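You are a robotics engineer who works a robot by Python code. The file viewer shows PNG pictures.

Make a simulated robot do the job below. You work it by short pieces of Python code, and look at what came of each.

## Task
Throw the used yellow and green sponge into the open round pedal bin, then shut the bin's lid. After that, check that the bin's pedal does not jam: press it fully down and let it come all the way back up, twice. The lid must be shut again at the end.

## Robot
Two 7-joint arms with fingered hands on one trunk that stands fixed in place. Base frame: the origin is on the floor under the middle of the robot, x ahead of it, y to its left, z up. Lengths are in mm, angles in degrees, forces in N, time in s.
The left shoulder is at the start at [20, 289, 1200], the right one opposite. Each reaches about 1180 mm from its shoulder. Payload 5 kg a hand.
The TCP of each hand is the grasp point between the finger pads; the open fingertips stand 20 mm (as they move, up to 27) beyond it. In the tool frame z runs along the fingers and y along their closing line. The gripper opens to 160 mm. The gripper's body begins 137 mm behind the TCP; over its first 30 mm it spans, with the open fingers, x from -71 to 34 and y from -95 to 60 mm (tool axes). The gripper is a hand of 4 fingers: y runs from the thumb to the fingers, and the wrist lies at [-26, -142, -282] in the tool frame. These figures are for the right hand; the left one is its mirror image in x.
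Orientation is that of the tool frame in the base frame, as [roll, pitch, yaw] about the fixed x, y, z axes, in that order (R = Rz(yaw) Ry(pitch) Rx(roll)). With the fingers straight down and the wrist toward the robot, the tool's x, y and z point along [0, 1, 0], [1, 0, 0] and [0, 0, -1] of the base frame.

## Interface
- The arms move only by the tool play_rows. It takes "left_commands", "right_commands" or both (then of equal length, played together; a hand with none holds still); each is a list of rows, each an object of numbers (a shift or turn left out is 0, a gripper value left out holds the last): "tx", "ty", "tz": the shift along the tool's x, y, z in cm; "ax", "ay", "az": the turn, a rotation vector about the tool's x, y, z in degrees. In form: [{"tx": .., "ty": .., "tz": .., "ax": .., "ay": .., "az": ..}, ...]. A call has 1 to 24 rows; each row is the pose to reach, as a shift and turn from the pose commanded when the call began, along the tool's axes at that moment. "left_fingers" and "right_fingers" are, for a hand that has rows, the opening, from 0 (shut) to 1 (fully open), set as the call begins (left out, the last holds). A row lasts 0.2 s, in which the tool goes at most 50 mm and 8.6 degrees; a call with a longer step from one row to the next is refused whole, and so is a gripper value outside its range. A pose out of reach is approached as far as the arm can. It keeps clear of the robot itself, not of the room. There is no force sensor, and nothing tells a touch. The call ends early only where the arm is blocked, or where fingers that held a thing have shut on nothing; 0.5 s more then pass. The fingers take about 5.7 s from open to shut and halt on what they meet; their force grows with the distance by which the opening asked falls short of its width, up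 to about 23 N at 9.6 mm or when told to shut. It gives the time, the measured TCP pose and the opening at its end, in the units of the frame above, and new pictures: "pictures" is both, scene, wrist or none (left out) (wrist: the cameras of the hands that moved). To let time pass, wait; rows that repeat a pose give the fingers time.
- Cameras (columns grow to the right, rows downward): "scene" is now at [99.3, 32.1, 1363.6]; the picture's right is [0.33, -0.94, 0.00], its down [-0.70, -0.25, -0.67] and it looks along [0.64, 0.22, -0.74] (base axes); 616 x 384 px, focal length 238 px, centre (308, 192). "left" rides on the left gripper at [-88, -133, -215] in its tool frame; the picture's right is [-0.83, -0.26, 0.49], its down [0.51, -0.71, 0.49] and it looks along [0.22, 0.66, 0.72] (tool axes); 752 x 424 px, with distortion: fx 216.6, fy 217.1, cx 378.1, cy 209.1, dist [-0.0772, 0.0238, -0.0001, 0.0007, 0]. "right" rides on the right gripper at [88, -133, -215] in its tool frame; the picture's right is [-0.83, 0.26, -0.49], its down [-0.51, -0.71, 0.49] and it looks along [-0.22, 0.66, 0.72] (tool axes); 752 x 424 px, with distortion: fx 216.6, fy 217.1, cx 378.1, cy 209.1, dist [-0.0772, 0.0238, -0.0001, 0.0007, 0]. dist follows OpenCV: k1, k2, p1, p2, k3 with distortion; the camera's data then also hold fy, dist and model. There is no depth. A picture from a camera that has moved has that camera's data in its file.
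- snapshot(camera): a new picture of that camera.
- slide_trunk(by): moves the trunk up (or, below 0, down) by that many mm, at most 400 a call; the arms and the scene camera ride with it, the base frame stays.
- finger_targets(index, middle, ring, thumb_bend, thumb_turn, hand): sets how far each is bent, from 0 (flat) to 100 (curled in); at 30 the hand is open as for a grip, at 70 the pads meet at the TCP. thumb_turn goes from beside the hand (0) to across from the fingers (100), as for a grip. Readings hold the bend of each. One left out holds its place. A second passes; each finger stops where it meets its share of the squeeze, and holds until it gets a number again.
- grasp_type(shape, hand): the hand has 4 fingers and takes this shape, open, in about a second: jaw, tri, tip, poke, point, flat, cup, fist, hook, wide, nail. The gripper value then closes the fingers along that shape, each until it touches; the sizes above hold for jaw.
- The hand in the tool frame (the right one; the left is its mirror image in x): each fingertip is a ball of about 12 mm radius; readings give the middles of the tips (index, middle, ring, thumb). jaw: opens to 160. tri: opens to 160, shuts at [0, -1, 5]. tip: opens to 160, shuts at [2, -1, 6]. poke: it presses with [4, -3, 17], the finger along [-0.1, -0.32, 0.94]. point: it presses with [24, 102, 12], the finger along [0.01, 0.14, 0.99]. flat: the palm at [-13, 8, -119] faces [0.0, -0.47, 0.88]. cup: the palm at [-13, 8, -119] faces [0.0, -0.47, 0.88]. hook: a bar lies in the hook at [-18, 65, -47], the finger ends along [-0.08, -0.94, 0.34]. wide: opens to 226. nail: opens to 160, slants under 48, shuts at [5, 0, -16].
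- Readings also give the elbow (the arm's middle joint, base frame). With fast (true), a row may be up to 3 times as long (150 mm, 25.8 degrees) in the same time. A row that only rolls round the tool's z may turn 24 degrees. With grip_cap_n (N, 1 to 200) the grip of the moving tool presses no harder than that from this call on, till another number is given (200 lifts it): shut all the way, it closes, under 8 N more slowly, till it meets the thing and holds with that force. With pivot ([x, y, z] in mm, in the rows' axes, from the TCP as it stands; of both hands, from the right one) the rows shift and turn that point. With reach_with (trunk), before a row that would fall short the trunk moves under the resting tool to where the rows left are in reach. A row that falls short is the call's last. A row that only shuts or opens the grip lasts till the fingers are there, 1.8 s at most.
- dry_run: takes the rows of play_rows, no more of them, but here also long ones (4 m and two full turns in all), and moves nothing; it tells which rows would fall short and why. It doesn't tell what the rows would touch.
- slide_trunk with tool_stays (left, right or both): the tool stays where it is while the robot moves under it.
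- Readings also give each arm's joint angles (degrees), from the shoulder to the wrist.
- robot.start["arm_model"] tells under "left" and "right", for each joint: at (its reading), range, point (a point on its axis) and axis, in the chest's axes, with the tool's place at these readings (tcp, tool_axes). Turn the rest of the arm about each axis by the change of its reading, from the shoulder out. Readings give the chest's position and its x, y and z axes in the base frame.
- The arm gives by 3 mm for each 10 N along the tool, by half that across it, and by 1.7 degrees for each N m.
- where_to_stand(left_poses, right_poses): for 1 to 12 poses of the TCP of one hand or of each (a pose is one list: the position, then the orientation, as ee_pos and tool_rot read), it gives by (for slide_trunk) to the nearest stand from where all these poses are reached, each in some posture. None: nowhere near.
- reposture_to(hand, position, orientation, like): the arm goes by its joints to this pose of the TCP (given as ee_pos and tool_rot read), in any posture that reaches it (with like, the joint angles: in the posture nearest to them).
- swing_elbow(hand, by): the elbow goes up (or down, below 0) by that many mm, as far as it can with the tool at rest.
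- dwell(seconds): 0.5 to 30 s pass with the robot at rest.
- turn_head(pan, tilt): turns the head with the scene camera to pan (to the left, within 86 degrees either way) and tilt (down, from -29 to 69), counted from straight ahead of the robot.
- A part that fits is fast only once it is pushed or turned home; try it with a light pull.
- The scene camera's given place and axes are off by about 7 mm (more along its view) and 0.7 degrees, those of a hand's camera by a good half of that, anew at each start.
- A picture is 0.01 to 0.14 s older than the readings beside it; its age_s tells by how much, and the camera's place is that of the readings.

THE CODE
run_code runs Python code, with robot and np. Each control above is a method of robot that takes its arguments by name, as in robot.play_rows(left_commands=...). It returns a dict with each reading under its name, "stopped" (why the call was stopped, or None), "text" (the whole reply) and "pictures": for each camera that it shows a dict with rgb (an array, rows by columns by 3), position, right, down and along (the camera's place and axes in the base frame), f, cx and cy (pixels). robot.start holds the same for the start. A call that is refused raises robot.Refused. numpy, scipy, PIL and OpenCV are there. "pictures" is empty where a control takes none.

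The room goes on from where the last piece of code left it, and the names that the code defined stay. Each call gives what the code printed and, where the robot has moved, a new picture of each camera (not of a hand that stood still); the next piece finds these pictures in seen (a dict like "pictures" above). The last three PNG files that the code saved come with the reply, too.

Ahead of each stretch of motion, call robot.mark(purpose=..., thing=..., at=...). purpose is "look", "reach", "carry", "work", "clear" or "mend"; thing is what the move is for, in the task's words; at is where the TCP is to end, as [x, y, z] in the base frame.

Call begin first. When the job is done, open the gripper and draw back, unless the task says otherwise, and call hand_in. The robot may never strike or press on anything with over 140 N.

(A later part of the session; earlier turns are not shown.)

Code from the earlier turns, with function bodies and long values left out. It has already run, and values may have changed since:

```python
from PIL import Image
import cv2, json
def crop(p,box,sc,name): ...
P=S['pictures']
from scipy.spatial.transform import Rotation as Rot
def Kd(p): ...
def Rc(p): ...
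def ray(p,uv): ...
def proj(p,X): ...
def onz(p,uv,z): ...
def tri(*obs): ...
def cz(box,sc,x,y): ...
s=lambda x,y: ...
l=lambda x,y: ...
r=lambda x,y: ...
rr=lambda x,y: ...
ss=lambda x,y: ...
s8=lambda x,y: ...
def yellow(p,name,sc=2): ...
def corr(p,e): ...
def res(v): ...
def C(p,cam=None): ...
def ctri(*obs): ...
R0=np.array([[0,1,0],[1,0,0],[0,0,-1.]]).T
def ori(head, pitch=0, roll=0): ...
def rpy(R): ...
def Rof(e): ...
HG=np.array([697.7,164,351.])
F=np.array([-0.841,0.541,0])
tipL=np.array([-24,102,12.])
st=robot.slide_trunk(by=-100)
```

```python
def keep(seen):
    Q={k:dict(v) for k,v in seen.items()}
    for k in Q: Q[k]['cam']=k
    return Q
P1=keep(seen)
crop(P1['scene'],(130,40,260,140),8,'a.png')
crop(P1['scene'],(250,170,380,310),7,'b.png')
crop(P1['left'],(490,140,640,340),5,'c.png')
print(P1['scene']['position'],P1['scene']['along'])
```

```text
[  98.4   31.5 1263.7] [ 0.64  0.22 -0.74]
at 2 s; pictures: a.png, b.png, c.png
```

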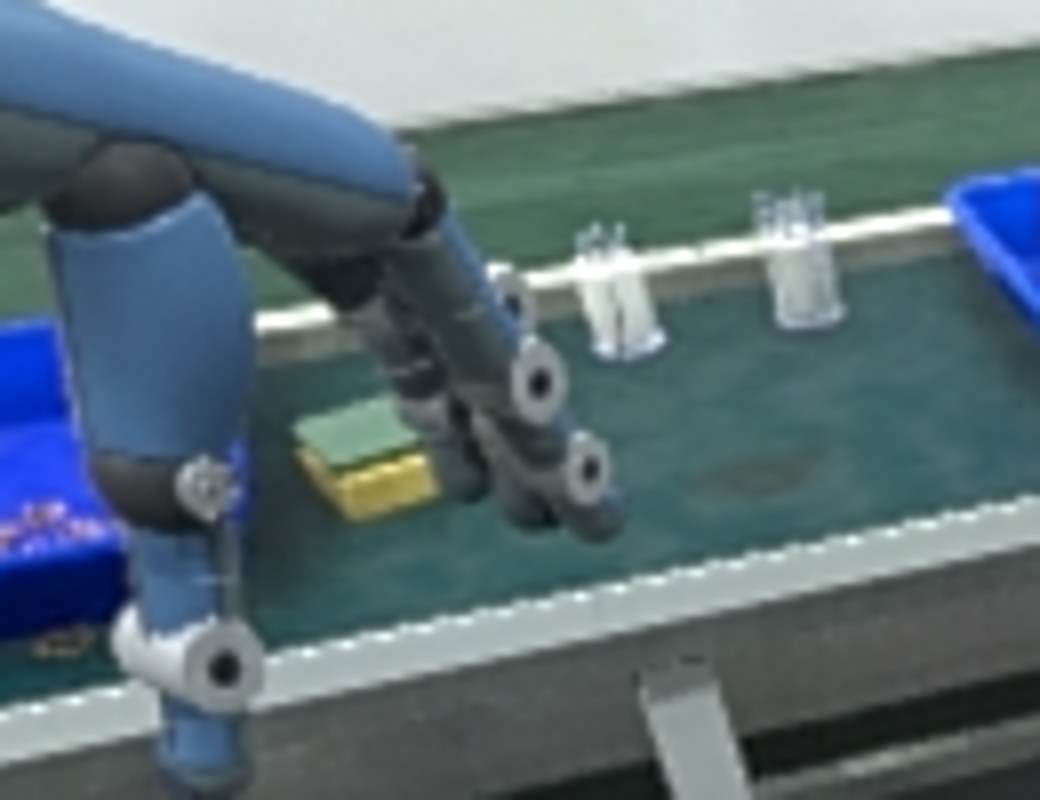

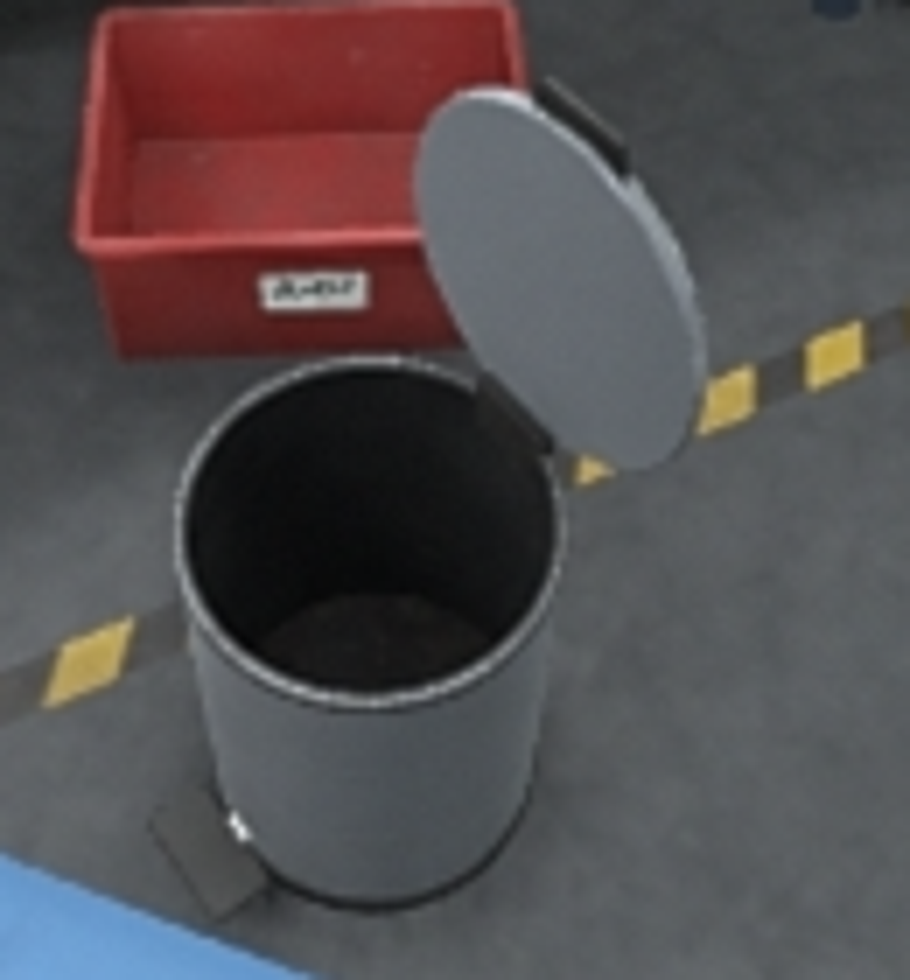

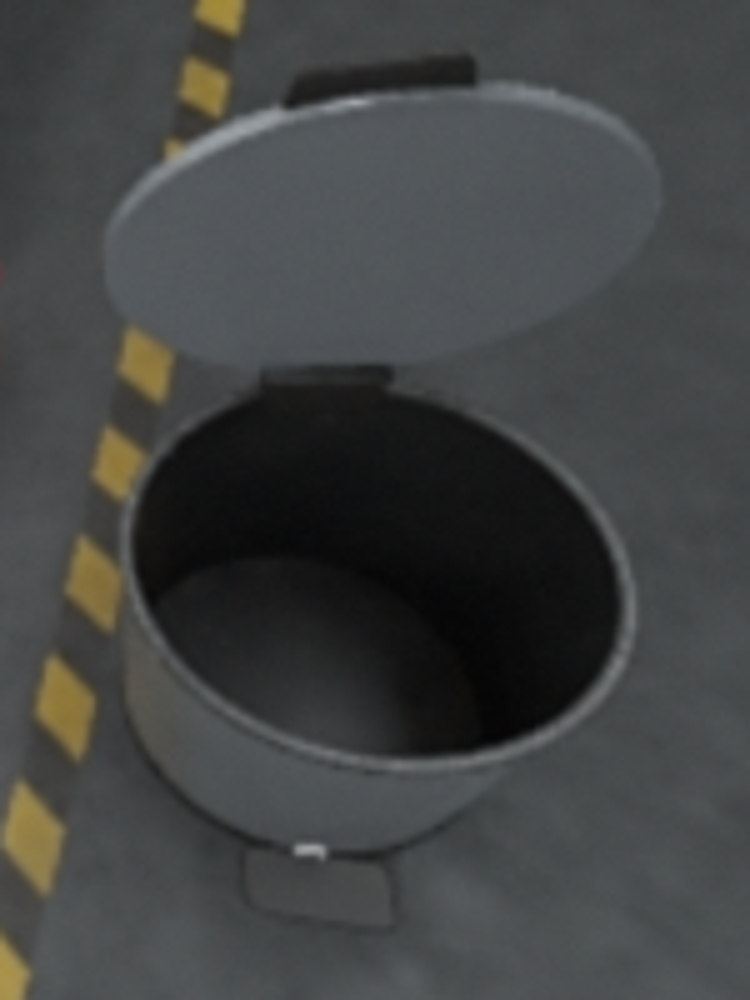

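```python
t8=lambda x,y:(P1['scene'],cz((130,40),8,x,y))
for n,a,b in [('top far left',(367,435),(293,426)),('top near left',(412,482),(334,470)),('bot near left',(427,527),(353,523)),('stain',(805,478),(762,476)),('g1',(676,345),(630,350)),('g2',(845,313),(811,317)),('g1 top',(650,240),(602,228))]:
    print(n,ctri(s8(*a),t8(*b)))
s1=lambda x,y:(P1['scene'],cz((250,170),7,x,y)); l1=lambda x,y:(P1['left'],cz((490,140),5,x,y))
print('c1',ctri(s1(150,822),l1(244,908),l(283,987)))
print('c2',ctri(s1(216,917),l1(394,927),l(452,1010),r(130,823)))
print('c3',ctri(s1(267,880),l1(393,865)))
print('c4',ctri(s1(200,790),l1(246,850)))
print('link',ctri(s1(238,826),l1(310,851)))
print('tab',ctri(s1(548,80),l1(296,73)),ctri(s1(630,152),l1(474,54)))
def pose(st,h): return np.array(st[h+'_ee_pos'],float),Rof(st[h+'_tool_rot'])
def rows_of(p0,Ra,poses):
    out=[]
    for p,R in poses:
        t=Ra.T@(np.array(p)-p0)/10; a=np.degrees(Rot.from_matrix(Ra.T@R).as_rotvec())
        out.append(dict(zip(['tx','ty','tz','ax','ay','az'],[round(float(x),3) for x in np.r_[t,a]])))
    return out
def slerp(Ra,Rb,u): return Ra@Rot.from_rotvec(u*Rot.from_matrix(Ra.T@Rb).as_rotvec()).as_matrix()
def bez(pts,u):
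    pts=[np.array(p,float) for p in pts]
    while len(pts)>1: pts=[a*(1-u)+b*u for a,b in zip(pts,pts[1:])]
    return pts[0]
def resample(dense,step=44,ang=7.5,ease=(True,True)):
    c=[0]
    for (a,Ra),(b,Rb) in zip(dense,dense[1:]):
        c.append(c[-1]+max(np.linalg.norm(b-a)/step,np.degrees(Rot.from_matrix(Ra.T@Rb).magnitude())/ang)+1e-9)
    c=np.array(c); n=1
    while True:
        w=np.ones(n)
        if n>2:
            if ease[0]: w[0]=0.5
            if ease[1]: w[-1]=0.5
        if w.sum()>=c[-1]: break
        n+=1
    out=[]
    for s_ in np.cumsum(w)/w.sum()*c[-1]:
        i=min(np.searchsorted(c,s_),len(c)-1); u=np.clip((s_-c[i-1])/(c[i]-c[i-1]),0,1)
        out.append((dense[i-1][0]*(1-u)+dense[i][0]*u,slerp(dense[i-1][1],dense[i][1],u)))
    return out
def curve(pts,Ra,Rb,**k):
    return resample([(bez(pts,u),slerp(Ra,Rb,u)) for u in np.linspace(0,1,101)],**k)
def show(st,h):
    print('t',st['time'],'stopped',st['stopped'])
    for k in ['ee_pos','tool_rot','opening','bend','fingertips','joint angles','elbow']: print(' ',k,np.array(st[h+'_'+k]).tolist())
    print('  chest',st['chest position'])
p0,Ra=pose(st,'left')
for pos in ([868,902,780],[855,888,790]):
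  for o_ in [(62,8,-10),(62,12,-12),(58,10,-14)]:
    print(pos,o_,robot.dry_run(left_commands=rows_of(p0,Ra,curve([p0,[800,830,930],pos],Ra,ori(*o_))))['text'])
```

```text
top far left (array([840.3, 951.1, 791.3]), [0.2, 0.2])
top near left (array([800.9, 885.5, 796.3]), [0.8, 0.8])
bot near left (array([805.4, 894.1, 763.4]), [0.6, 0.6])
stain (array([927.7, 721.1, 763.2]), [0.1, 0.1])
g1 (array([1040.5,  889.5,  761.7]), [0.3, 0.3])
g2 (array([1099.4,  796.2,  772.5]), [0.6, 0.6])
g1 top (array([1027.7,  872.7,  838.8]), [1.0, 1.0])
c1 (array([472. , 360.2,  31.2]), [0.1, 2.9, 2.8])
c2 (array([425.5, 283.1,  46.6]), [2.2, 3.5, 2.6, 2.0])
c3 (array([459.5, 257.6,  52.5]), [2.9, 2.9])
c4 (array([506.4, 333.5,  35.8]), [2.0, 2.0])
link (array([489.5, 295.6,  40.8]), [1.3, 1.3])
tab (array([740.8, 176.7, 615.4]), [1.3, 1.3]) (array([702.9, 120.2, 615.2]), [0.4, 0.4])
[868, 902, 780] (62, 8, -10) left hand would fall short: row 12, 13 (row 12: joint 7 at its end (1 is at the shoulder); short by 21.0 mm and 4.0 degrees; another posture of the arm reaches the last pose; with reach_with the robot looks for a place from which the rows are in reach)
left fingertips at the last pose, as now bent (base frame): [[920.0, 976.0, 792.0], [895.0, 991.0, 786.0], [870.0, 1006.0, 787.0], [825.0, 821.0, 766.0]]
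[868, 902, 780] (62, 12, -12) left hand would fall short: row 13 (row 13: joint 7 at its end (1 is at the shoulder); short by 20.0 mm and 4.0 degrees; another posture of the arm reaches the last pose; with reach_with the robot looks for a place from which the rows are in reach)
left fingertips at the last pose, as now bent (base frame): [[920.0, 975.0, 799.0], [895.0, 991.0, 792.0], [870.0, 1006.0, 792.0], [826.0, 822.0, 760.0]]
[868, 902, 780] (58, 10, -14) every row is in reach
left fingertips at the last pose, as now bent (base frame): [[925.0, 972.0, 796.0], [902.0, 989.0, 788.0], [878.0, 1006.0, 787.0], [820.0, 824.0, 763.0]]
[855, 888, 790] (62, 8, -10) left hand would fall short: row 11, 12 (row 11: joint 7 at its end (1 is at the shoulder); short by 8.0 mm and 1.0 degrees; another posture of the arm reaches the last pose; with reach_with the robot looks for a place from which the rows are in reach)
left fingertips at the last pose, as now bent (base frame): [[907.0, 962.0, 802.0], [882.0, 977.0, 796.0], [857.0, 992.0, 797.0], [812.0, 807.0, 776.0]]
[855, 888, 790] (62, 12, -12) every row is in reach
left fingertips at the last pose, as now bent (base frame): [[907.0, 961.0, 809.0], [882.0, 977.0, 802.0], [857.0, 992.0, 802.0], [813.0, 808.0, 770.0]]
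[855, 888, 790] (58, 10, -14) every row is in reach
left fingertips at the last pose, as now bent (base frame): [[912.0, 958.0, 806.0], [889.0, 975.0, 798.0], [865.0, 992.0, 797.0], [807.0, 810.0, 773.0]]
at 2 s; pictures: scene
```

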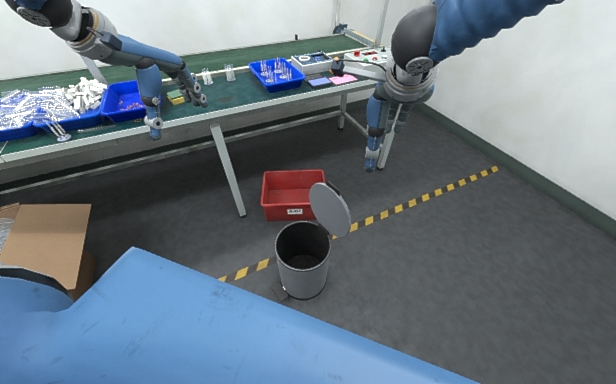

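```python
print('tray rim near-left corner',ctri((P['scene'],(117.5,138)),(P['left'],cz((200,130),4,268,850))))
for z in (810,825):
    print(z,[onz(C(P['scene']),s8(*q)[1],z).round() for q in [(303,312),(322,400),(330,520),(300,545)]])
print([onz(C(P['scene']),s8(*q)[1],762).round() for q in [(322,590),(310,365),(440,340),(900,260)]])
Rg=ori(60,9,-15)
for pos in ([866,894,780],[860,890,785]):
  for o_ in [(60,9,-15),(58,7,-15),(58,7,-20),(60,8,-20),(55,7,-15)]:
    print(pos,o_,robot.dry_run(left_commands=rows_of(p0,Ra,curve([p0,[800,830,930],pos],Ra,ori(*o_))))['text'])
```

```text
tray rim near-left corner (array([ 607.7, 1046.1,  786.3]), [1.6, 1.6])
810 [array([ 920., 1058.,  810.]), array([838., 972., 810.]), array([739., 880., 810.]), array([714., 877., 810.])]
825 [array([ 898., 1030.,  825.]), array([818., 947., 825.]), array([721., 857., 825.]), array([698., 855., 825.])]
[array([736., 907., 762.]), array([ 935., 1091.,  762.]), array([ 991., 1036.,  762.]), array([1197.,  816.,  762.])]
[866, 894, 780] (60, 9, -15) left hand would fall short: row 13 (row 13: joint 7 at its end (1 is at the shoulder); short by 9.0 mm and 2.0 degrees; another posture of the arm reaches the last pose; with reach_with the robot looks for a place from which the rows are in reach)
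left fingertips at the last pose, as now bent (base frame): [[921.0, 966.0, 795.0], [897.0, 982.0, 786.0], [872.0, 998.0, 785.0], [820.0, 814.0, 765.0]]
[866, 894, 780] (58, 7, -15) left hand would fall short: row 13 (row 13: joint 7 at its end (1 is at the shoulder); short by 11.0 mm and 2.0 degrees; another posture of the arm reaches the last pose; with reach_with the robot looks for a place from which the rows are in reach)
left fingertips at the last pose, as now bent (base frame): [[924.0, 964.0, 792.0], [900.0, 981.0, 783.0], [876.0, 998.0, 781.0], [817.0, 815.0, 768.0]]
[866, 894, 780] (58, 7, -20) every row is in reach
left fingertips at the last pose, as now bent (base frame): [[924.0, 964.0, 793.0], [901.0, 981.0, 782.0], [877.0, 998.0, 777.0], [818.0, 815.0, 768.0]]
[866, 894, 780] (60, 8, -20) every row is in reach
left fingertips at the last pose, as now bent (base frame): [[921.0, 966.0, 794.0], [898.0, 982.0, 783.0], [874.0, 998.0, 779.0], [820.0, 814.0, 766.0]]
[866, 894, 780] (55, 7, -15) every row is in reach
left fingertips at the last pose, as now bent (base frame): [[927.0, 961.0, 792.0], [905.0, 979.0, 783.0], [881.0, 997.0, 781.0], [813.0, 818.0, 768.0]]
[860, 890, 785] (60, 9, -15) every row is in reach
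left fingertips at the last pose, as now bent (base frame): [[915.0, 962.0, 800.0], [891.0, 978.0, 791.0], [866.0, 994.0, 790.0], [814.0, 810.0, 770.0]]
[860, 890, 785] (58, 7, -15) every row is in reach
left fingertips at the last pose, as now bent (base frame): [[918.0, 960.0, 797.0], [894.0, 977.0, 788.0], [870.0, 994.0, 786.0], [811.0, 811.0, 773.0]]
[860, 890, 785] (58, 7, -20) every row is in reach
left fingertips at the last pose, as now bent (base frame): [[918.0, 960.0, 798.0], [895.0, 977.0, 787.0], [871.0, 994.0, 782.0], [812.0, 811.0, 773.0]]
[860, 890, 785] (60, 8, -20) every row is in reach
left fingertips at the last pose, as now bent (base frame): [[915.0, 962.0, 799.0], [892.0, 978.0, 788.0], [868.0, 994.0, 784.0], [814.0, 810.0, 771.0]]
[860, 890, 785] (55, 7, -15) every row is in reach
left fingertips at the last pose, as now bent (base frame): [[921.0, 957.0, 797.0], [899.0, 975.0, 788.0], [875.0, 993.0, 786.0], [807.0, 814.0, 773.0]]
at 2 s; pictures: scene
```

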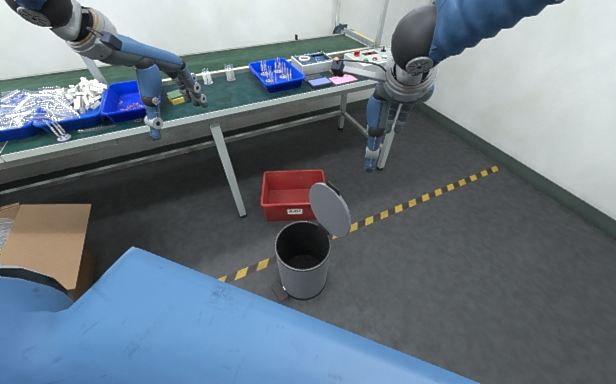

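```python
pl,Rl=pose(st,'left')
camL_t=Rl.T@(C(P1['left'])['position']-pl); camL_R=Rc(C(P1['left']))@Rl
def virt(p,R):
    q=dict(P1['left']); q['position']=np.array(p)+R@camL_t; q['right'],q['down'],q['along']=camL_R@R.T; return q
SP=np.array([onz(C(P['scene']),s8(*q)[1],793) for q in [(367,435),(520,382),(570,422),(412,482)]]); print(SP,SP.mean(0))
vis=cv2.resize(np.asarray(P1['left']['rgb']).astype('uint8'),None,fx=2,fy=2)
for (p_,o_),col in zip([([850,860,865],(60,12,-18)),([830,850,880],(60,12,-18)),([845,875,880],(60,12,-15)),([820,850,890],(62,14,-12))],[(255,0,0),(0,255,0),(255,255,0),(255,0,255)]):
    uv=proj(virt(p_,ori(*o_)),SP); cv2.polylines(vis,[(uv*2).astype('int32')],True,col,1)
    pre=curve([p0,[760,780,915],p_],Ra,ori(*o_))
    print(robot.dry_run(left_commands=rows_of(p0,Ra,pre+curve([p_,[877,891,783]],ori(*o_),ori(58,9,-20),step=25)))['text'])
Image.fromarray(vis).save('a.png')
```

```text
[[837.93 948.52 793.  ]
 [919.86 905.59 793.  ]
 [891.41 848.51 793.  ]
 [805.65 890.02 793.  ]] [863.71 898.16 793.  ]
every row is in reach
left fingertips at the last pose, as now bent (base frame): [[934.0, 960.0, 799.0], [912.0, 978.0, 788.0], [888.0, 995.0, 784.0], [829.0, 813.0, 768.0]]
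every row is in reach
left fingertips at the last pose, as now bent (base frame): [[934.0, 960.0, 799.0], [912.0, 978.0, 788.0], [888.0, 995.0, 784.0], [829.0, 813.0, 768.0]]
every row is in reach
left fingertips at the last pose, as now bent (base frame): [[934.0, 960.0, 799.0], [912.0, 978.0, 788.0], [888.0, 995.0, 784.0], [829.0, 813.0, 768.0]]
every row is in reach
left fingertips at the last pose, as now bent (base frame): [[934.0, 960.0, 799.0], [912.0, 978.0, 788.0], [888.0, 995.0, 784.0], [829.0, 813.0, 768.0]]
at 2 s; pictures: scene, a.png
```

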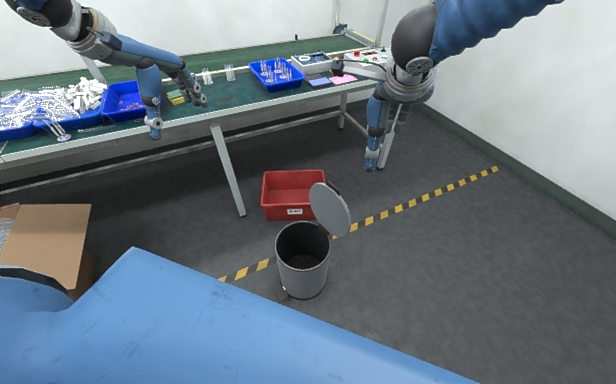

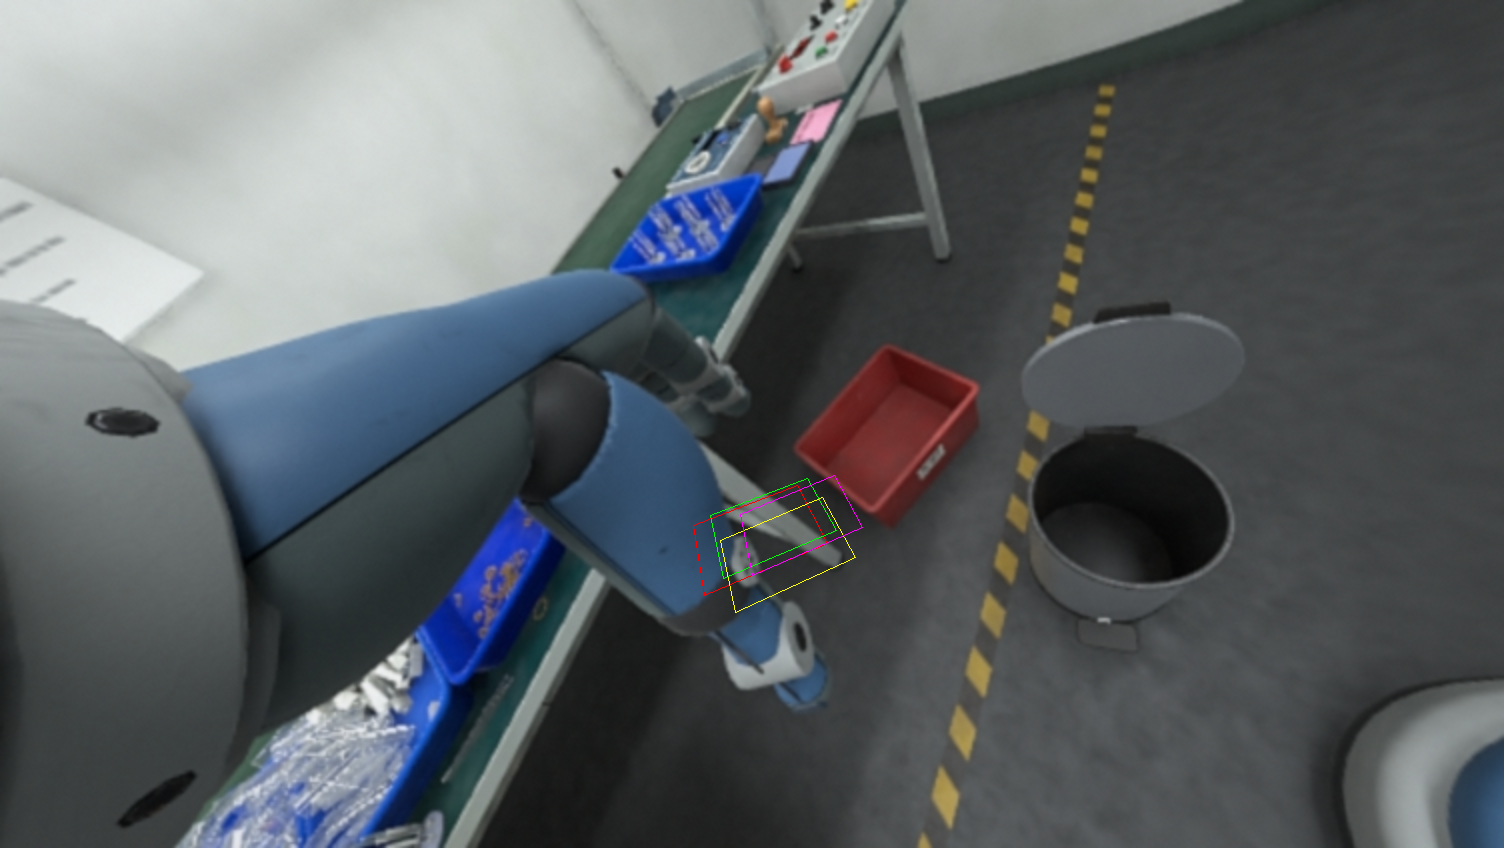

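```python
cmd={'left':pose(st,'left'),'right':pose(st,'right')}
def play(left=None,right=None,dry=False,**k):
    global st
    a={}
    if left is not None and right is not None:
        n=max(len(left),len(right)); left=left+[left[-1]]*(n-len(left)); right=right+[right[-1]]*(n-len(right))
    if left is not None: a['left_commands']=rows_of(*cmd['left'],left)
    if right is not None: a['right_commands']=rows_of(*cmd['right'],right)
    if dry: return robot.dry_run(**a)['text']
    st=robot.play_rows(**a,**k)
    for h,q in (('left',left),('right',right)):
        if q is None: continue
        pm,Rm=pose(st,h); e=pm-q[-1][0]; ea=np.degrees(Rot.from_matrix(Rm@q[-1][1].T).as_rotvec())
        print(h,'err',e,ea)
        cmd[h]=(np.array(q[-1][0],float),q[-1][1]) if (st['stopped'] is None and np.linalg.norm(e)<15) else (pm,Rm)
        show(st,h)
    return st
robot.mark(purpose='reach',thing='used yellow and green sponge',at=[877,891,783])
play(left=curve([p0,[745,750,920],[830,852,882]],Ra,ori(60,12,-16)),left_fingers=0.7)
print(st['text'])
```

```text
left err [0.8 2.1 0. ] [-0.17  0.04 -0.03]
t 4.6 stopped None
  ee_pos [830.8, 854.1, 882.0]
  tool_rot [167.7, 15.7, 146.6]
  opening 113.7
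  bend [42.0, 42.0, 42.0, 41.0, 99.0]
  fingertips [[-10.1, 67.9, 7.2], [18.6, 68.5, 5.9], [48.1, 68.7, 0.1], [-0.5, -68.8, 5.0]]
  joint angles [115.9, 12.9, -51.0, 65.8, -95.7, 19.5, 152.5]
  elbow [416.8, 414.6, 1268.9]
  chest [9.5, 3.6, 1099.8]
time: 4.6
left_ee_pos: [830.8, 854.1, 882.0]
left_tool_rot: [167.7, 15.7, 146.6]
left_opening: 113.7
left_shape: jaw
left_bend: [42.0, 42.0, 42.0, 41.0, 99.0]
left_fingertips: [[-10.1, 67.9, 7.2], [18.6, 68.5, 5.9], [48.1, 68.7, 0.1], [-0.5, -68.8, 5.0]]
left_joint angles: [115.9, 12.9, -51.0, 65.8, -95.7, 19.5, 152.5]
left_elbow: [416.8, 414.6, 1268.9]
right_ee_pos: [661.1, 35.8, 877.9]
right_tool_rot: [-179.9, 0.1, 90.1]
right_opening: 159.2
right_shape: jaw
right_bend: [30.0, 30.0, 30.0, 30.0, 97.0]
right_fingertips: [[10.6, 91.0, 4.8], [-18.6, 91.6, 6.1], [-48.1, 93.3, -0.9], [0.6, -92.6, 2.7]]
right_joint angles: [138.2, 1.1, 43.2, 105.7, 88.9, 42.4, -79.5]
right_elbow: [336.2, -273.6, 1416.3]
left joints allow a turn about the tool's z of: [0.0, 0.0]
trunk travel left (down, up): [-102.0, 588.0]
chest position: [9.5, 3.6, 1099.8]
chest axes: [[1.0, -0.0001, -0.0082], [0.0001, 1.0, -0.0037], [0.0082, 0.0037, 1.0]]
head pan, tilt: [19.3, 47.3]
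at 5 s; pictures: scene, left
```

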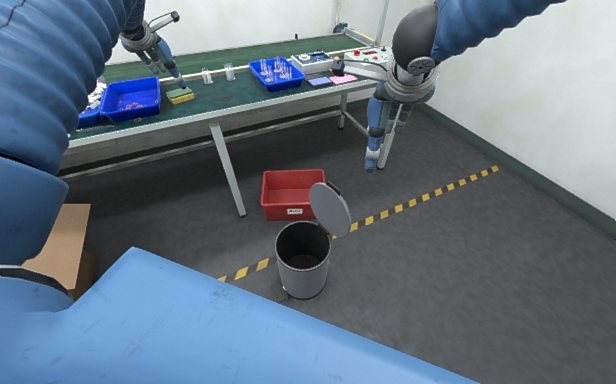

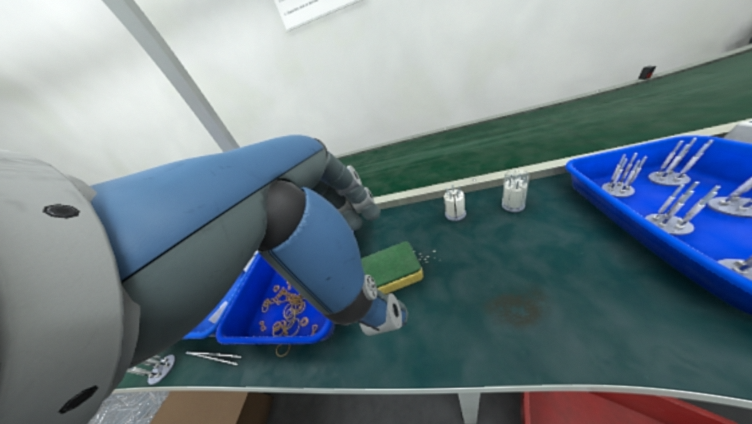

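```python
P2=keep(seen)
crop(P2['left'],(340,180,480,320),7,'a.png')
crop(P2['scene'],(130,40,260,140),8,'b.png')
print((proj(C(P2['left']),SP)+0.5-[340,180])*7)
```

```text
[[134.8  564.96]
 [472.14 428.1 ]
 [577.2  616.56]
 [182.37 790.65]]
at 5 s; pictures: a.png, b.png
```

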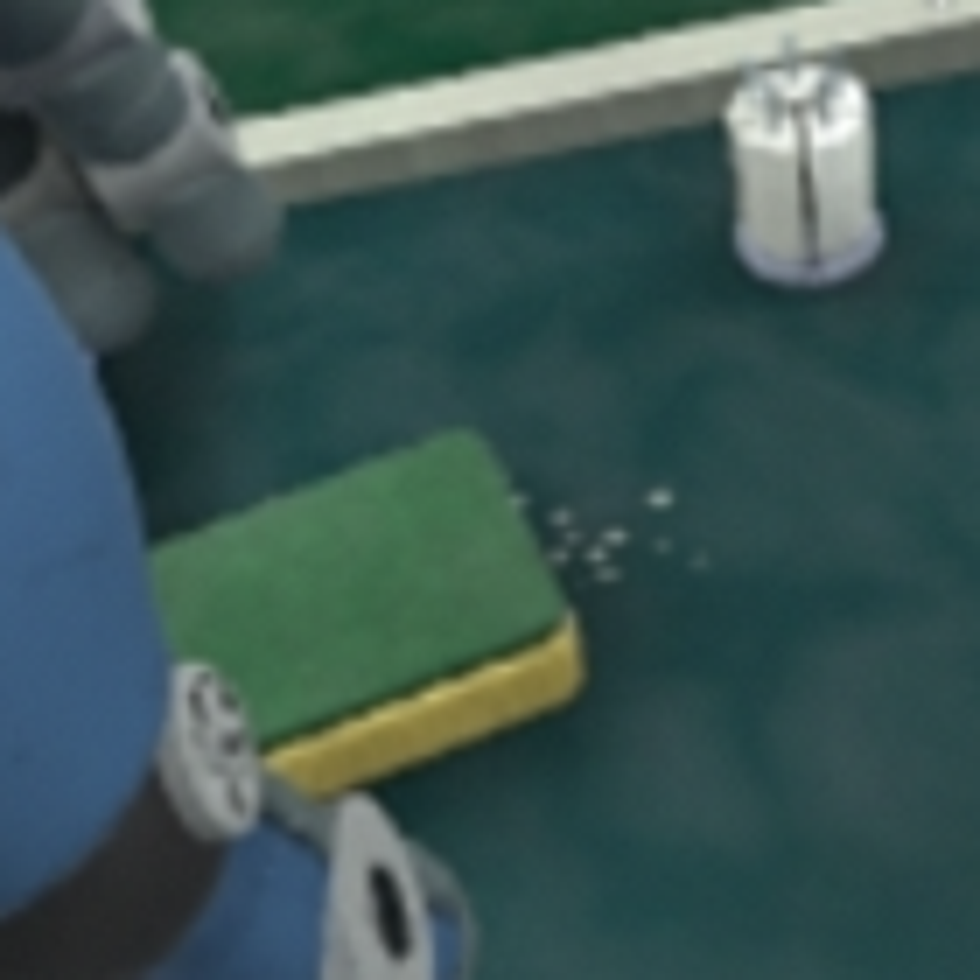

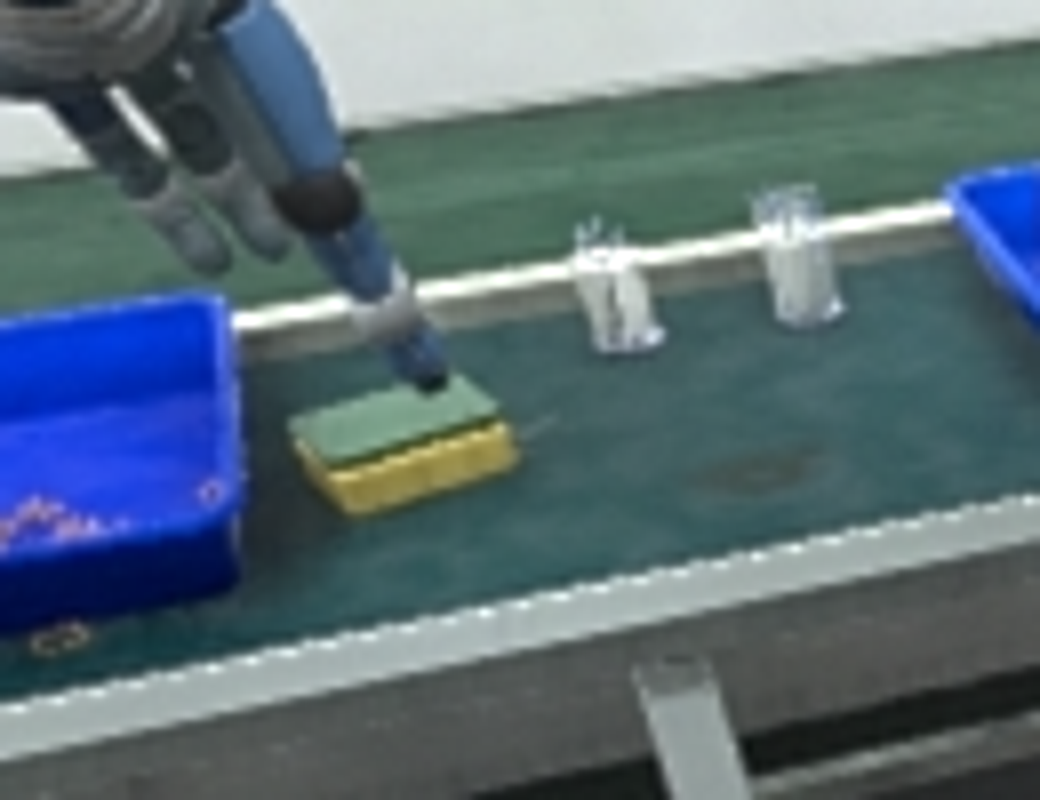

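```python
u8=lambda x,y:(P2['scene'],cz((130,40),8,x,y)); l2=lambda x,y:(P2['left'],cz((340,180),7,x,y))
print('far right',ctri(s8(520,382),u8(458,373),l2(472,422)))
print('near right',ctri(s8(570,422),u8(502,408),l2(570,610)))
print('near right bottom',ctri(s8(580,470),u8(519,465),l2(586,696)))
print('stain',ctri(s8(805,478),u8(762,470),(P2['left'],(517,309))))
print('band',ctri(u8(60,638),(P2['left'],(282,350))))
print('tray corner',ctri(u8(238,500),(P2['left'],(328,337))))
tips=np.array(st['left_fingertips']); 
closed=np.array([[-10,44,7],[18.6,44,6],[48,44,0],[0,-44,5.]])
for g,o_ in [([876,891,786],(60,8,-18)),([876,891,786],(60,7,-20)),([876,891,787],(59,9,-19)),([874,889,787],(60,9,-18)),([872,888,787],(60,8,-18))]:
    R=ori(*o_); print(g,o_,'open z',(tips@R.T+g)[:,2],'closed z',(closed@R.T+g)[:,2])
    print(play(left=curve([cmd['left'][0],[868,888,845],g],cmd['left'][1],R,step=25),dry=True))
```

```text
far right (array([922.8, 908.5, 790.7]), [0.3, 0.6, 0.3])
near right (array([891.8, 850.8, 792.8]), [1.5, 1.4, 0.1])
near right bottom (array([888. , 850.1, 763.3]), [0.3, 0.7, 0.9])
stain (array([926.3, 719.5, 764.8]), [0.5, 0.7, 0.2])
band (array([657.5, 941.3, 765.4]), [0.2, 0.2])
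tray corner (array([728.5, 867.8, 815. ]), [1.3, 1.3])
[876, 891, 786] (60, 8, -18) open z [791.76 784.28 780.75 771.87] closed z [788.59 780.78 777.44 775.17]
left hand would fall short: row 5, 6 (row 5: joint 7 at its end (1 is at the shoulder); short by 22.0 mm and 1.0 degrees; another posture of the arm reaches the last pose; with reach_with the robot looks for a place from which the rows are in reach)
left fingertips at the last pose, as now bent (base frame): [[919.0, 944.0, 794.0], [896.0, 958.0, 786.0], [871.0, 974.0, 783.0], [843.0, 831.0, 774.0]]
[876, 891, 786] (60, 7, -20) open z [790.99 782.53 777.95 773.12] closed z [788.23 779.45 775.07 775.97]
left hand would fall short: row 5, 6 (row 5: joint 7 at its end (1 is at the shoulder); short by 14.0 mm and 1.0 degrees; another posture of the arm reaches the last pose; with reach_with the robot looks for a place from which the rows are in reach)
left fingertips at the last pose, as now bent (base frame): [[920.0, 943.0, 794.0], [896.0, 958.0, 785.0], [872.0, 974.0, 781.0], [843.0, 831.0, 775.0]]
[876, 891, 787] (59, 9, -19) open z [794.15 786.22 782.19 771.73] closed z [790.56 782.3  778.45 775.45]
every row is in reach
left fingertips at the last pose, as now bent (base frame): [[920.0, 943.0, 797.0], [897.0, 958.0, 788.0], [873.0, 975.0, 785.0], [842.0, 832.0, 774.0]]
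[874, 889, 787] (60, 9, -18) open z [793.94 786.5  782.97 771.69] closed z [790.36 782.57 779.23 775.42]
left hand would fall short: row 6 (row 6: joint 7 at its end (1 is at the shoulder); short by 10.0 mm and 0.0 degrees; another posture of the arm reaches the last pose; with reach_with the robot looks for a place from which the rows are in reach)
left fingertips at the last pose, as now bent (base frame): [[917.0, 941.0, 797.0], [894.0, 956.0, 789.0], [869.0, 973.0, 786.0], [841.0, 830.0, 774.0]]
[872, 888, 787] (60, 8, -18) open z [792.76 785.28 781.75 772.87] closed z [789.59 781.78 778.44 776.17]
left hand would fall short: row 5, 6 (row 5: joint 7 at its end (1 is at the shoulder); short by 10.0 mm and 0.0 degrees; another posture of the arm reaches the last pose; with reach_with the robot looks for a place from which the rows are in reach)
left fingertips at the last pose, as now bent (base frame): [[916.0, 940.0, 795.0], [892.0, 955.0, 787.0], [867.0, 971.0, 784.0], [839.0, 828.0, 775.0]]
at 5 s; pictures: scene
```

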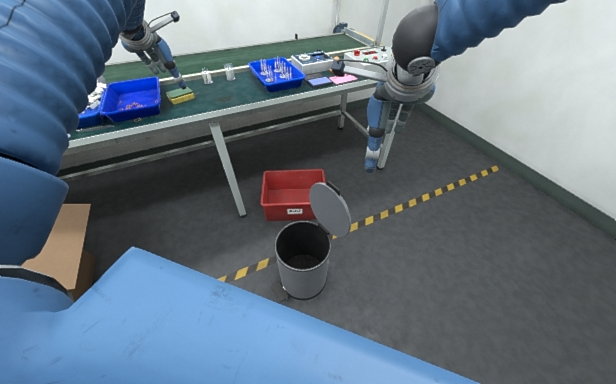

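```python
for g in ([874,891,789],):
 for h in (56,58,60):
  for p_ in (6,8):
   for r_ in (-15,-18,-21):
    R=ori(h,p_,r_)
    t=play(left=curve([cmd['left'][0],[862,884,840],g],cmd['left'][1],R,step=25),dry=True).split('\n')[0]
    print(h,p_,r_,(closed@R.T+g)[:,2].round(),t[:130])
```

```text
56 6 -15 [789. 783. 781. 780.] left hand would fall short: row 5, 6 (row 5: joint 7 at its end (1 is at the shoulder); short by 21.0 mm and 1.0 degrees; another 
56 6 -18 [790. 782. 779. 780.] left hand would fall short: row 6 (row 6: joint 7 at its end (1 is at the shoulder); short by 10.0 mm and 1.0 degrees; another pos
56 6 -21 [791. 781. 776. 780.] every row is in reach
56 8 -15 [791. 785. 783. 778.] left hand would fall short: row 6 (row 6: joint 7 at its end (1 is at the shoulder); short by 10.0 mm and 1.0 degrees; another pos
56 8 -18 [792. 784. 780. 778.] every row is in reach
56 8 -21 [792. 783. 778. 778.] every row is in reach
58 6 -15 [789. 783. 781. 780.] left hand would fall short: row 4, 5, 6 (row 4: joint 7 at its end (1 is at the shoulder); short by 7.0 mm and 1.0 degrees; anothe
58 6 -18 [790. 782. 779. 780.] left hand would fall short: row 5, 6 (row 5: joint 7 at its end (1 is at the shoulder); short by 15.0 mm and 1.0 degrees; another 
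58 6 -21 [791. 781. 776. 780.] every row is in reach
58 8 -15 [791. 785. 783. 778.] left hand would fall short: row 5, 6 (row 5: joint 7 at its end (1 is at the shoulder); short by 18.0 mm and 1.0 degrees; another 
58 8 -18 [792. 784. 780. 778.] every row is in reach
58 8 -21 [792. 783. 778. 778.] every row is in reach
60 6 -15 [789. 783. 781. 780.] left hand would fall short: row 4, 5, 6 (row 4: joint 7 at its end (1 is at the shoulder); short by 17.0 mm and 1.0 degrees; anoth
60 6 -18 [790. 782. 779. 780.] left hand would fall short: row 4, 5, 6 (row 4: joint 7 at its end (1 is at the shoulder); short by 4.0 mm and 0.0 degrees; anothe
60 6 -21 [791. 781. 776. 780.] left hand would fall short: row 5, 6 (row 5: joint 7 at its end (1 is at the shoulder); short by 6.0 mm and 0.0 degrees; another p
60 8 -15 [791. 785. 783. 778.] left hand would fall short: row 4, 5, 6 (row 4: joint 7 at its end (1 is at the shoulder); short by 7.0 mm and 0.0 degrees; anothe
60 8 -18 [792. 784. 780. 778.] left hand would fall short: row 5, 6 (row 5: joint 7 at its end (1 is at the shoulder); short by 9.0 mm and 0.0 degrees; another p
60 8 -21 [792. 783. 778. 778.] every row is in reach
at 5 s; pictures: scene
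```

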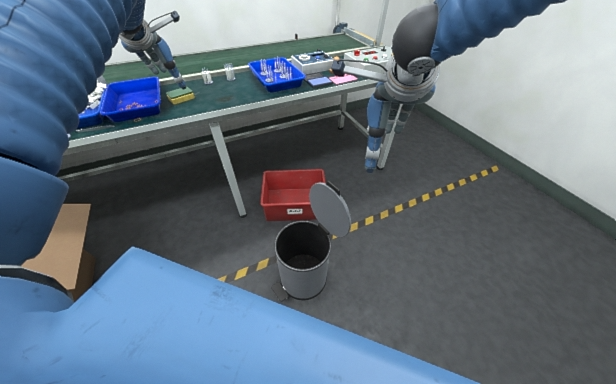

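```python
g=np.array([878.5,888,789]); Rg=ori(58,7.5,-20)
path=curve([cmd['left'][0],[868,880,840],g],cmd['left'][1],Rg,step=25)
t=play(left=path,dry=True); print(t)
if t.startswith('every'):
    robot.mark(purpose='reach',thing='used yellow and green sponge',at=g.tolist())
    play(left=path,left_fingers=0.55)
```

```text
every row is in reach
left fingertips at the last pose, as now bent (base frame): [[924.0, 939.0, 797.0], [901.0, 955.0, 788.0], [877.0, 971.0, 784.0], [843.0, 829.0, 777.0]]
left err [ 2.9 -1.1  1.3] [-0.14  0.25 -0.37]
t 6.3 stopped None
  ee_pos [881.4, 886.9, 790.3]
  tool_rot [172.3, 19.7, 145.0]
  opening 87.9
  bend [48.0, 48.0, 48.0, 48.0, 100.0]
  fingertips [[-10.0, 56.1, 6.5], [18.8, 56.3, 5.8], [48.4, 56.8, 0.5], [-0.6, -57.5, 5.2]]
  joint angles [93.9, 21.4, -65.1, 38.1, -85.8, 33.4, 169.9]
  elbow [423.1, 482.8, 1113.0]
  chest [9.5, 4.5, 1100.2]
at 6 s; pictures: scene, left
```

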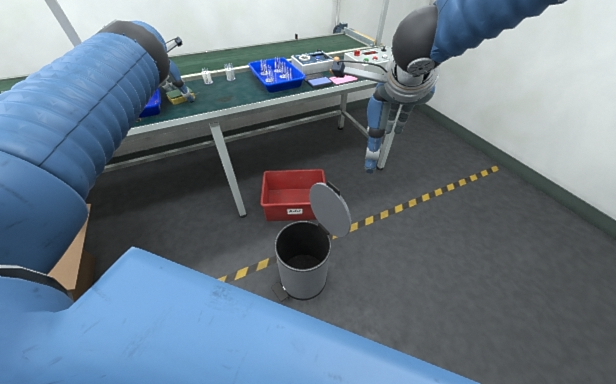

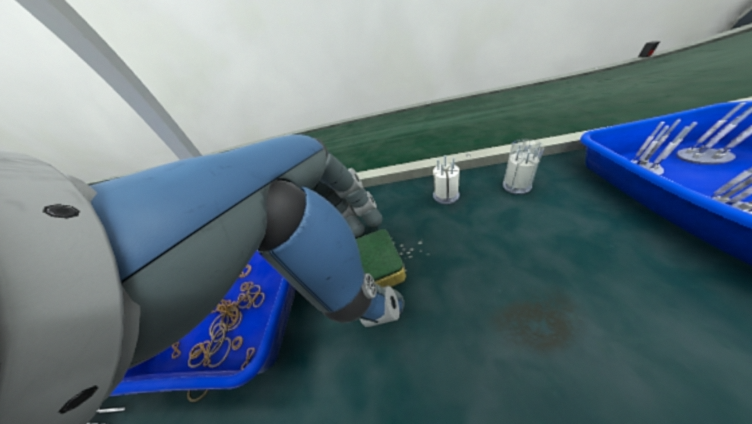

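```python
P3=keep(seen)
robot.mark(purpose='reach',thing='used yellow and green sponge',at=g.tolist())
play(left=[cmd['left']],left_fingers=0.0,grip_cap_n=9,pictures='both')
Q=keep(st['pictures'])
crop(P3['left'],(320,190,460,330),6,'a.png')
crop(Q['left'],(320,190,460,330),6,'b.png')
crop(Q['scene'],(130,40,260,140),8,'c.png')
```

```text
left err [ 3.2 -1.5  0.5] [ 0.22  0.11 -0.44]
t 9.5 stopped None
  ee_pos [881.7, 886.5, 789.5]
  tool_rot [171.9, 19.6, 144.8]
  opening 34.8
  bend [63.0, 63.0, 65.0, 58.0, 100.0]
  fingertips [[-10.8, 25.2, 6.0], [19.4, 25.5, 7.1], [48.4, 22.5, 1.3], [-2.1, -37.5, 5.5]]
  joint angles [94.1, 21.2, -64.8, 38.7, -85.5, 33.0, 169.1]
  elbow [425.6, 481.8, 1113.6]
  chest [9.3, 4.4, 1100.0]
at 10 s; pictures: scene, left, a.png, b.png, c.png
```

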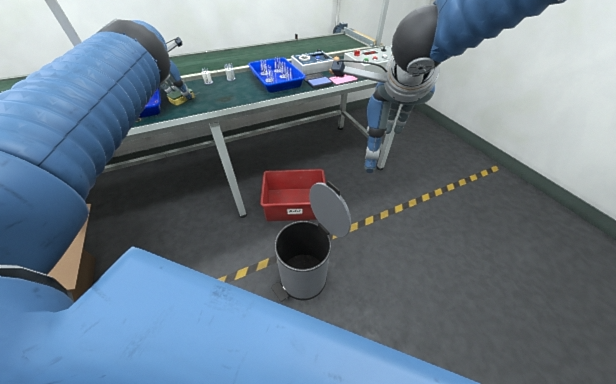

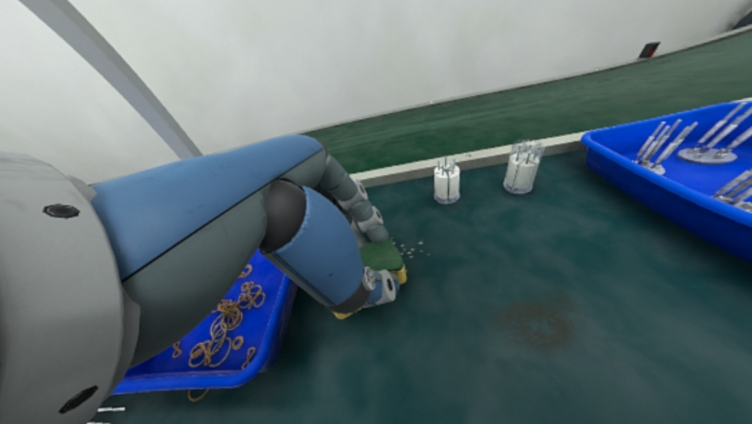

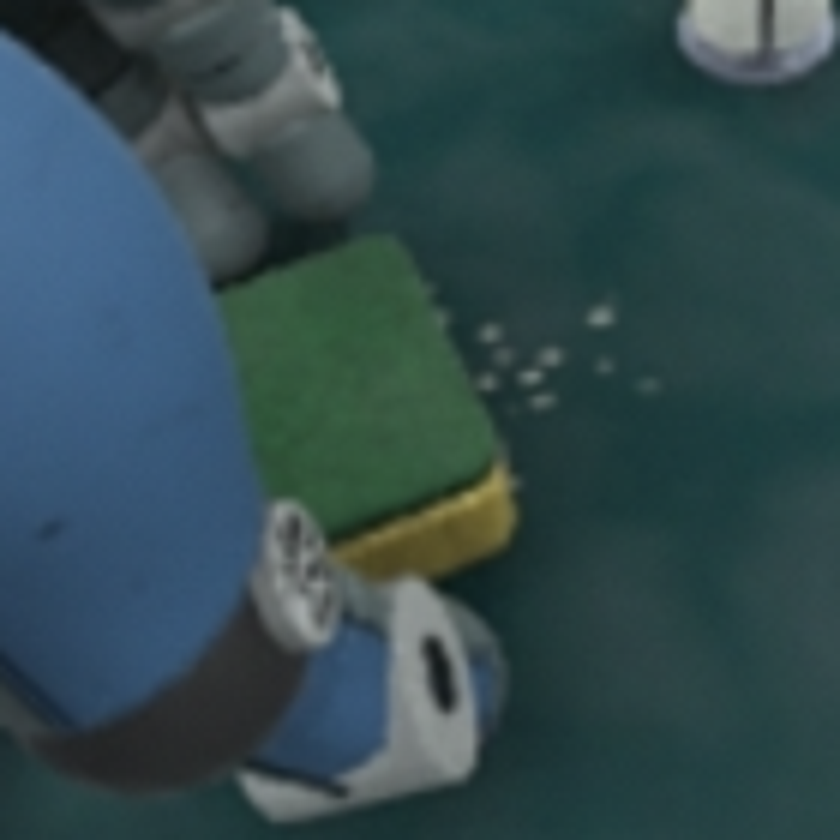

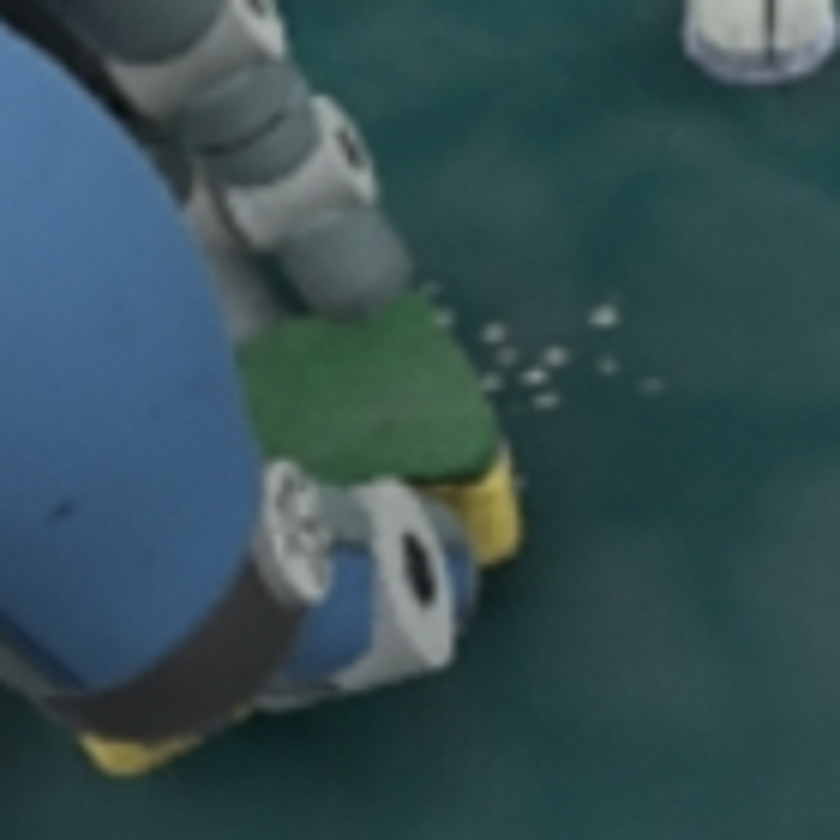

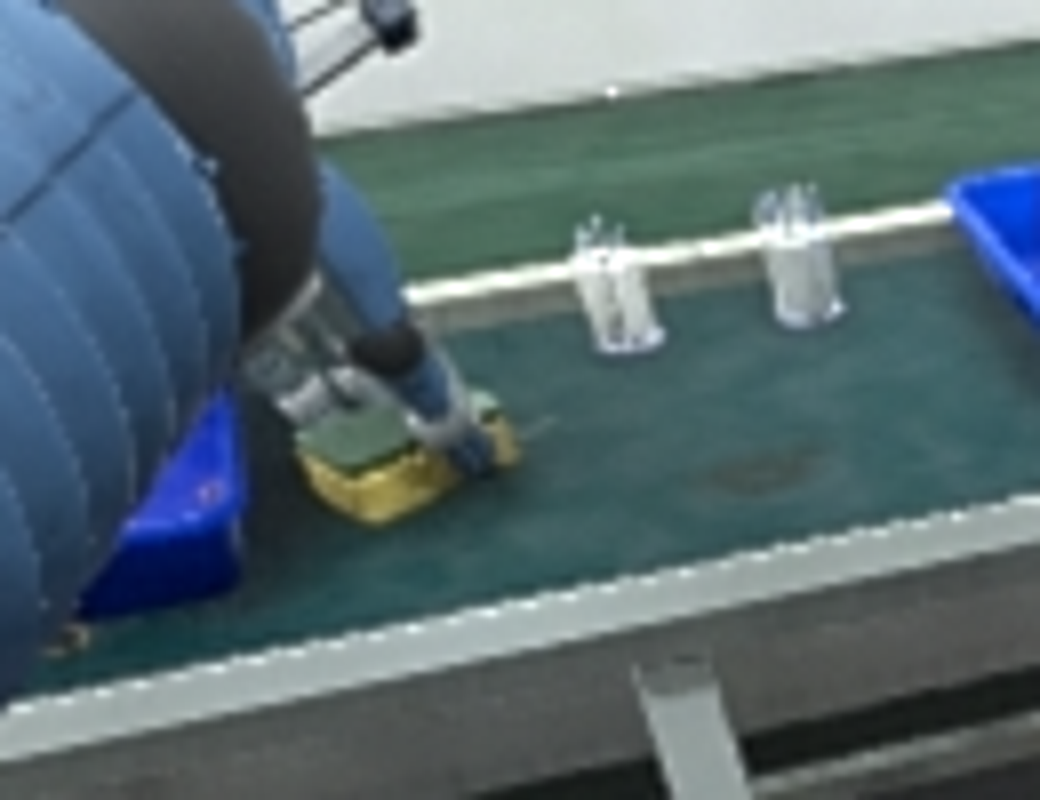

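```python
from scipy.interpolate import CubicSpline, PchipInterpolator
def spl(keys,**k):
    ps=np.array([q[0] for q in keys],float); os_=np.array([q[1] for q in keys],float)
    t=np.r_[0,np.cumsum(np.linalg.norm(np.diff(ps,axis=0),axis=1))]
    f=PchipInterpolator(t,ps); g_=PchipInterpolator(t,os_)
    return resample([(f(u),ori(*g_(u))) for u in np.linspace(0,t[-1],300)],**k)
keys=[(g,(58,7.5,-20)),([866,874,825],(56,9,-18)),([810,812,862],(50,10,-14)),([670,650,845],(36,8,-6)),([592,400,700],(20,3,0)),([580,250,550],(11,0,0)),([579,224,475],(10,0,0))]
path=spl(keys,step=47)
print(len(path))
for p_,R in path: print(p_.round(),round(p_[0]+p_[1]),'to lid',round(min((p_+R@np.array(c)-HG)@F for c in [(-39,100,-80),(-39,40,15),(-115,-133,-215),(80,100,-80)])))
print(play(left=path,dry=True))
```

```text
22
[873. 882. 810.] 1755 to lid 199
[852. 858. 841.] 1710 to lid 202
[824. 828. 859.] 1652 to lid 207
[794. 795. 862.] 1589 to lid 213
[762. 763. 860.] 1525 to lid 221
[731. 731. 857.] 1461 to lid 229
[701. 697. 852.] 1398 to lid 233
[675. 660. 847.] 1336 to lid 229
[656. 621. 838.] 1277 to lid 217
[640. 582. 822.] 1222 to lid 205
[627. 544. 801.] 1170 to lid 191
[615. 507. 778.] 1122 to lid 176
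[605. 471. 753.] 1076 to lid 161
[597. 435. 727.] 1032 to lid 145
[592. 399. 700.] 991 to lid 127
[588. 364. 672.] 952 to lid 109
[585. 329. 643.] 914 to lid 90
[583. 297. 612.] 879 to lid 72
[581. 267. 578.] 848 to lid 56
[580. 245. 539.] 825 to lid 44
[579. 230. 497.] 809 to lid 35
[579. 224. 475.] 803 to lid 32
every row is in reach
left fingertips at the last pose, as now bent (base frame): [[605.0, 218.0, 470.0], [600.0, 247.0, 469.0], [591.0, 277.0, 475.0], [541.0, 216.0, 471.0]]
at 10 s; pictures: scene
```

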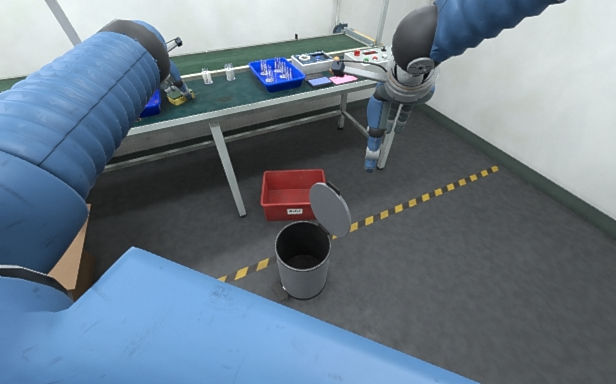

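```python
robot.mark(purpose='carry',thing='used yellow and green sponge',at=[579,224,375])
play(left=path)
```

```text
left err [ 0.7 -1.1  0.9] [ 0.02 -0.1   0.2 ]
t 15.2 stopped None
  ee_pos [579.7, 222.9, 475.9]
  tool_rot [179.9, 0.0, 100.2]
  opening 11.0
  bend [71.0, 68.0, 70.0, 64.0, 100.0]
  fingertips [[-11.6, 11.5, 4.6], [20.1, 14.5, 7.6], [48.4, 9.3, 0.6], [-4.4, -26.5, 4.9]]
  joint angles [104.2, -9.9, 1.4, 112.8, 15.9, 45.6, 5.6]
  elbow [454.0, 206.6, 1172.5]
  chest [8.5, -0.0, 1100.4]
at 15 s; pictures: scene, left
```

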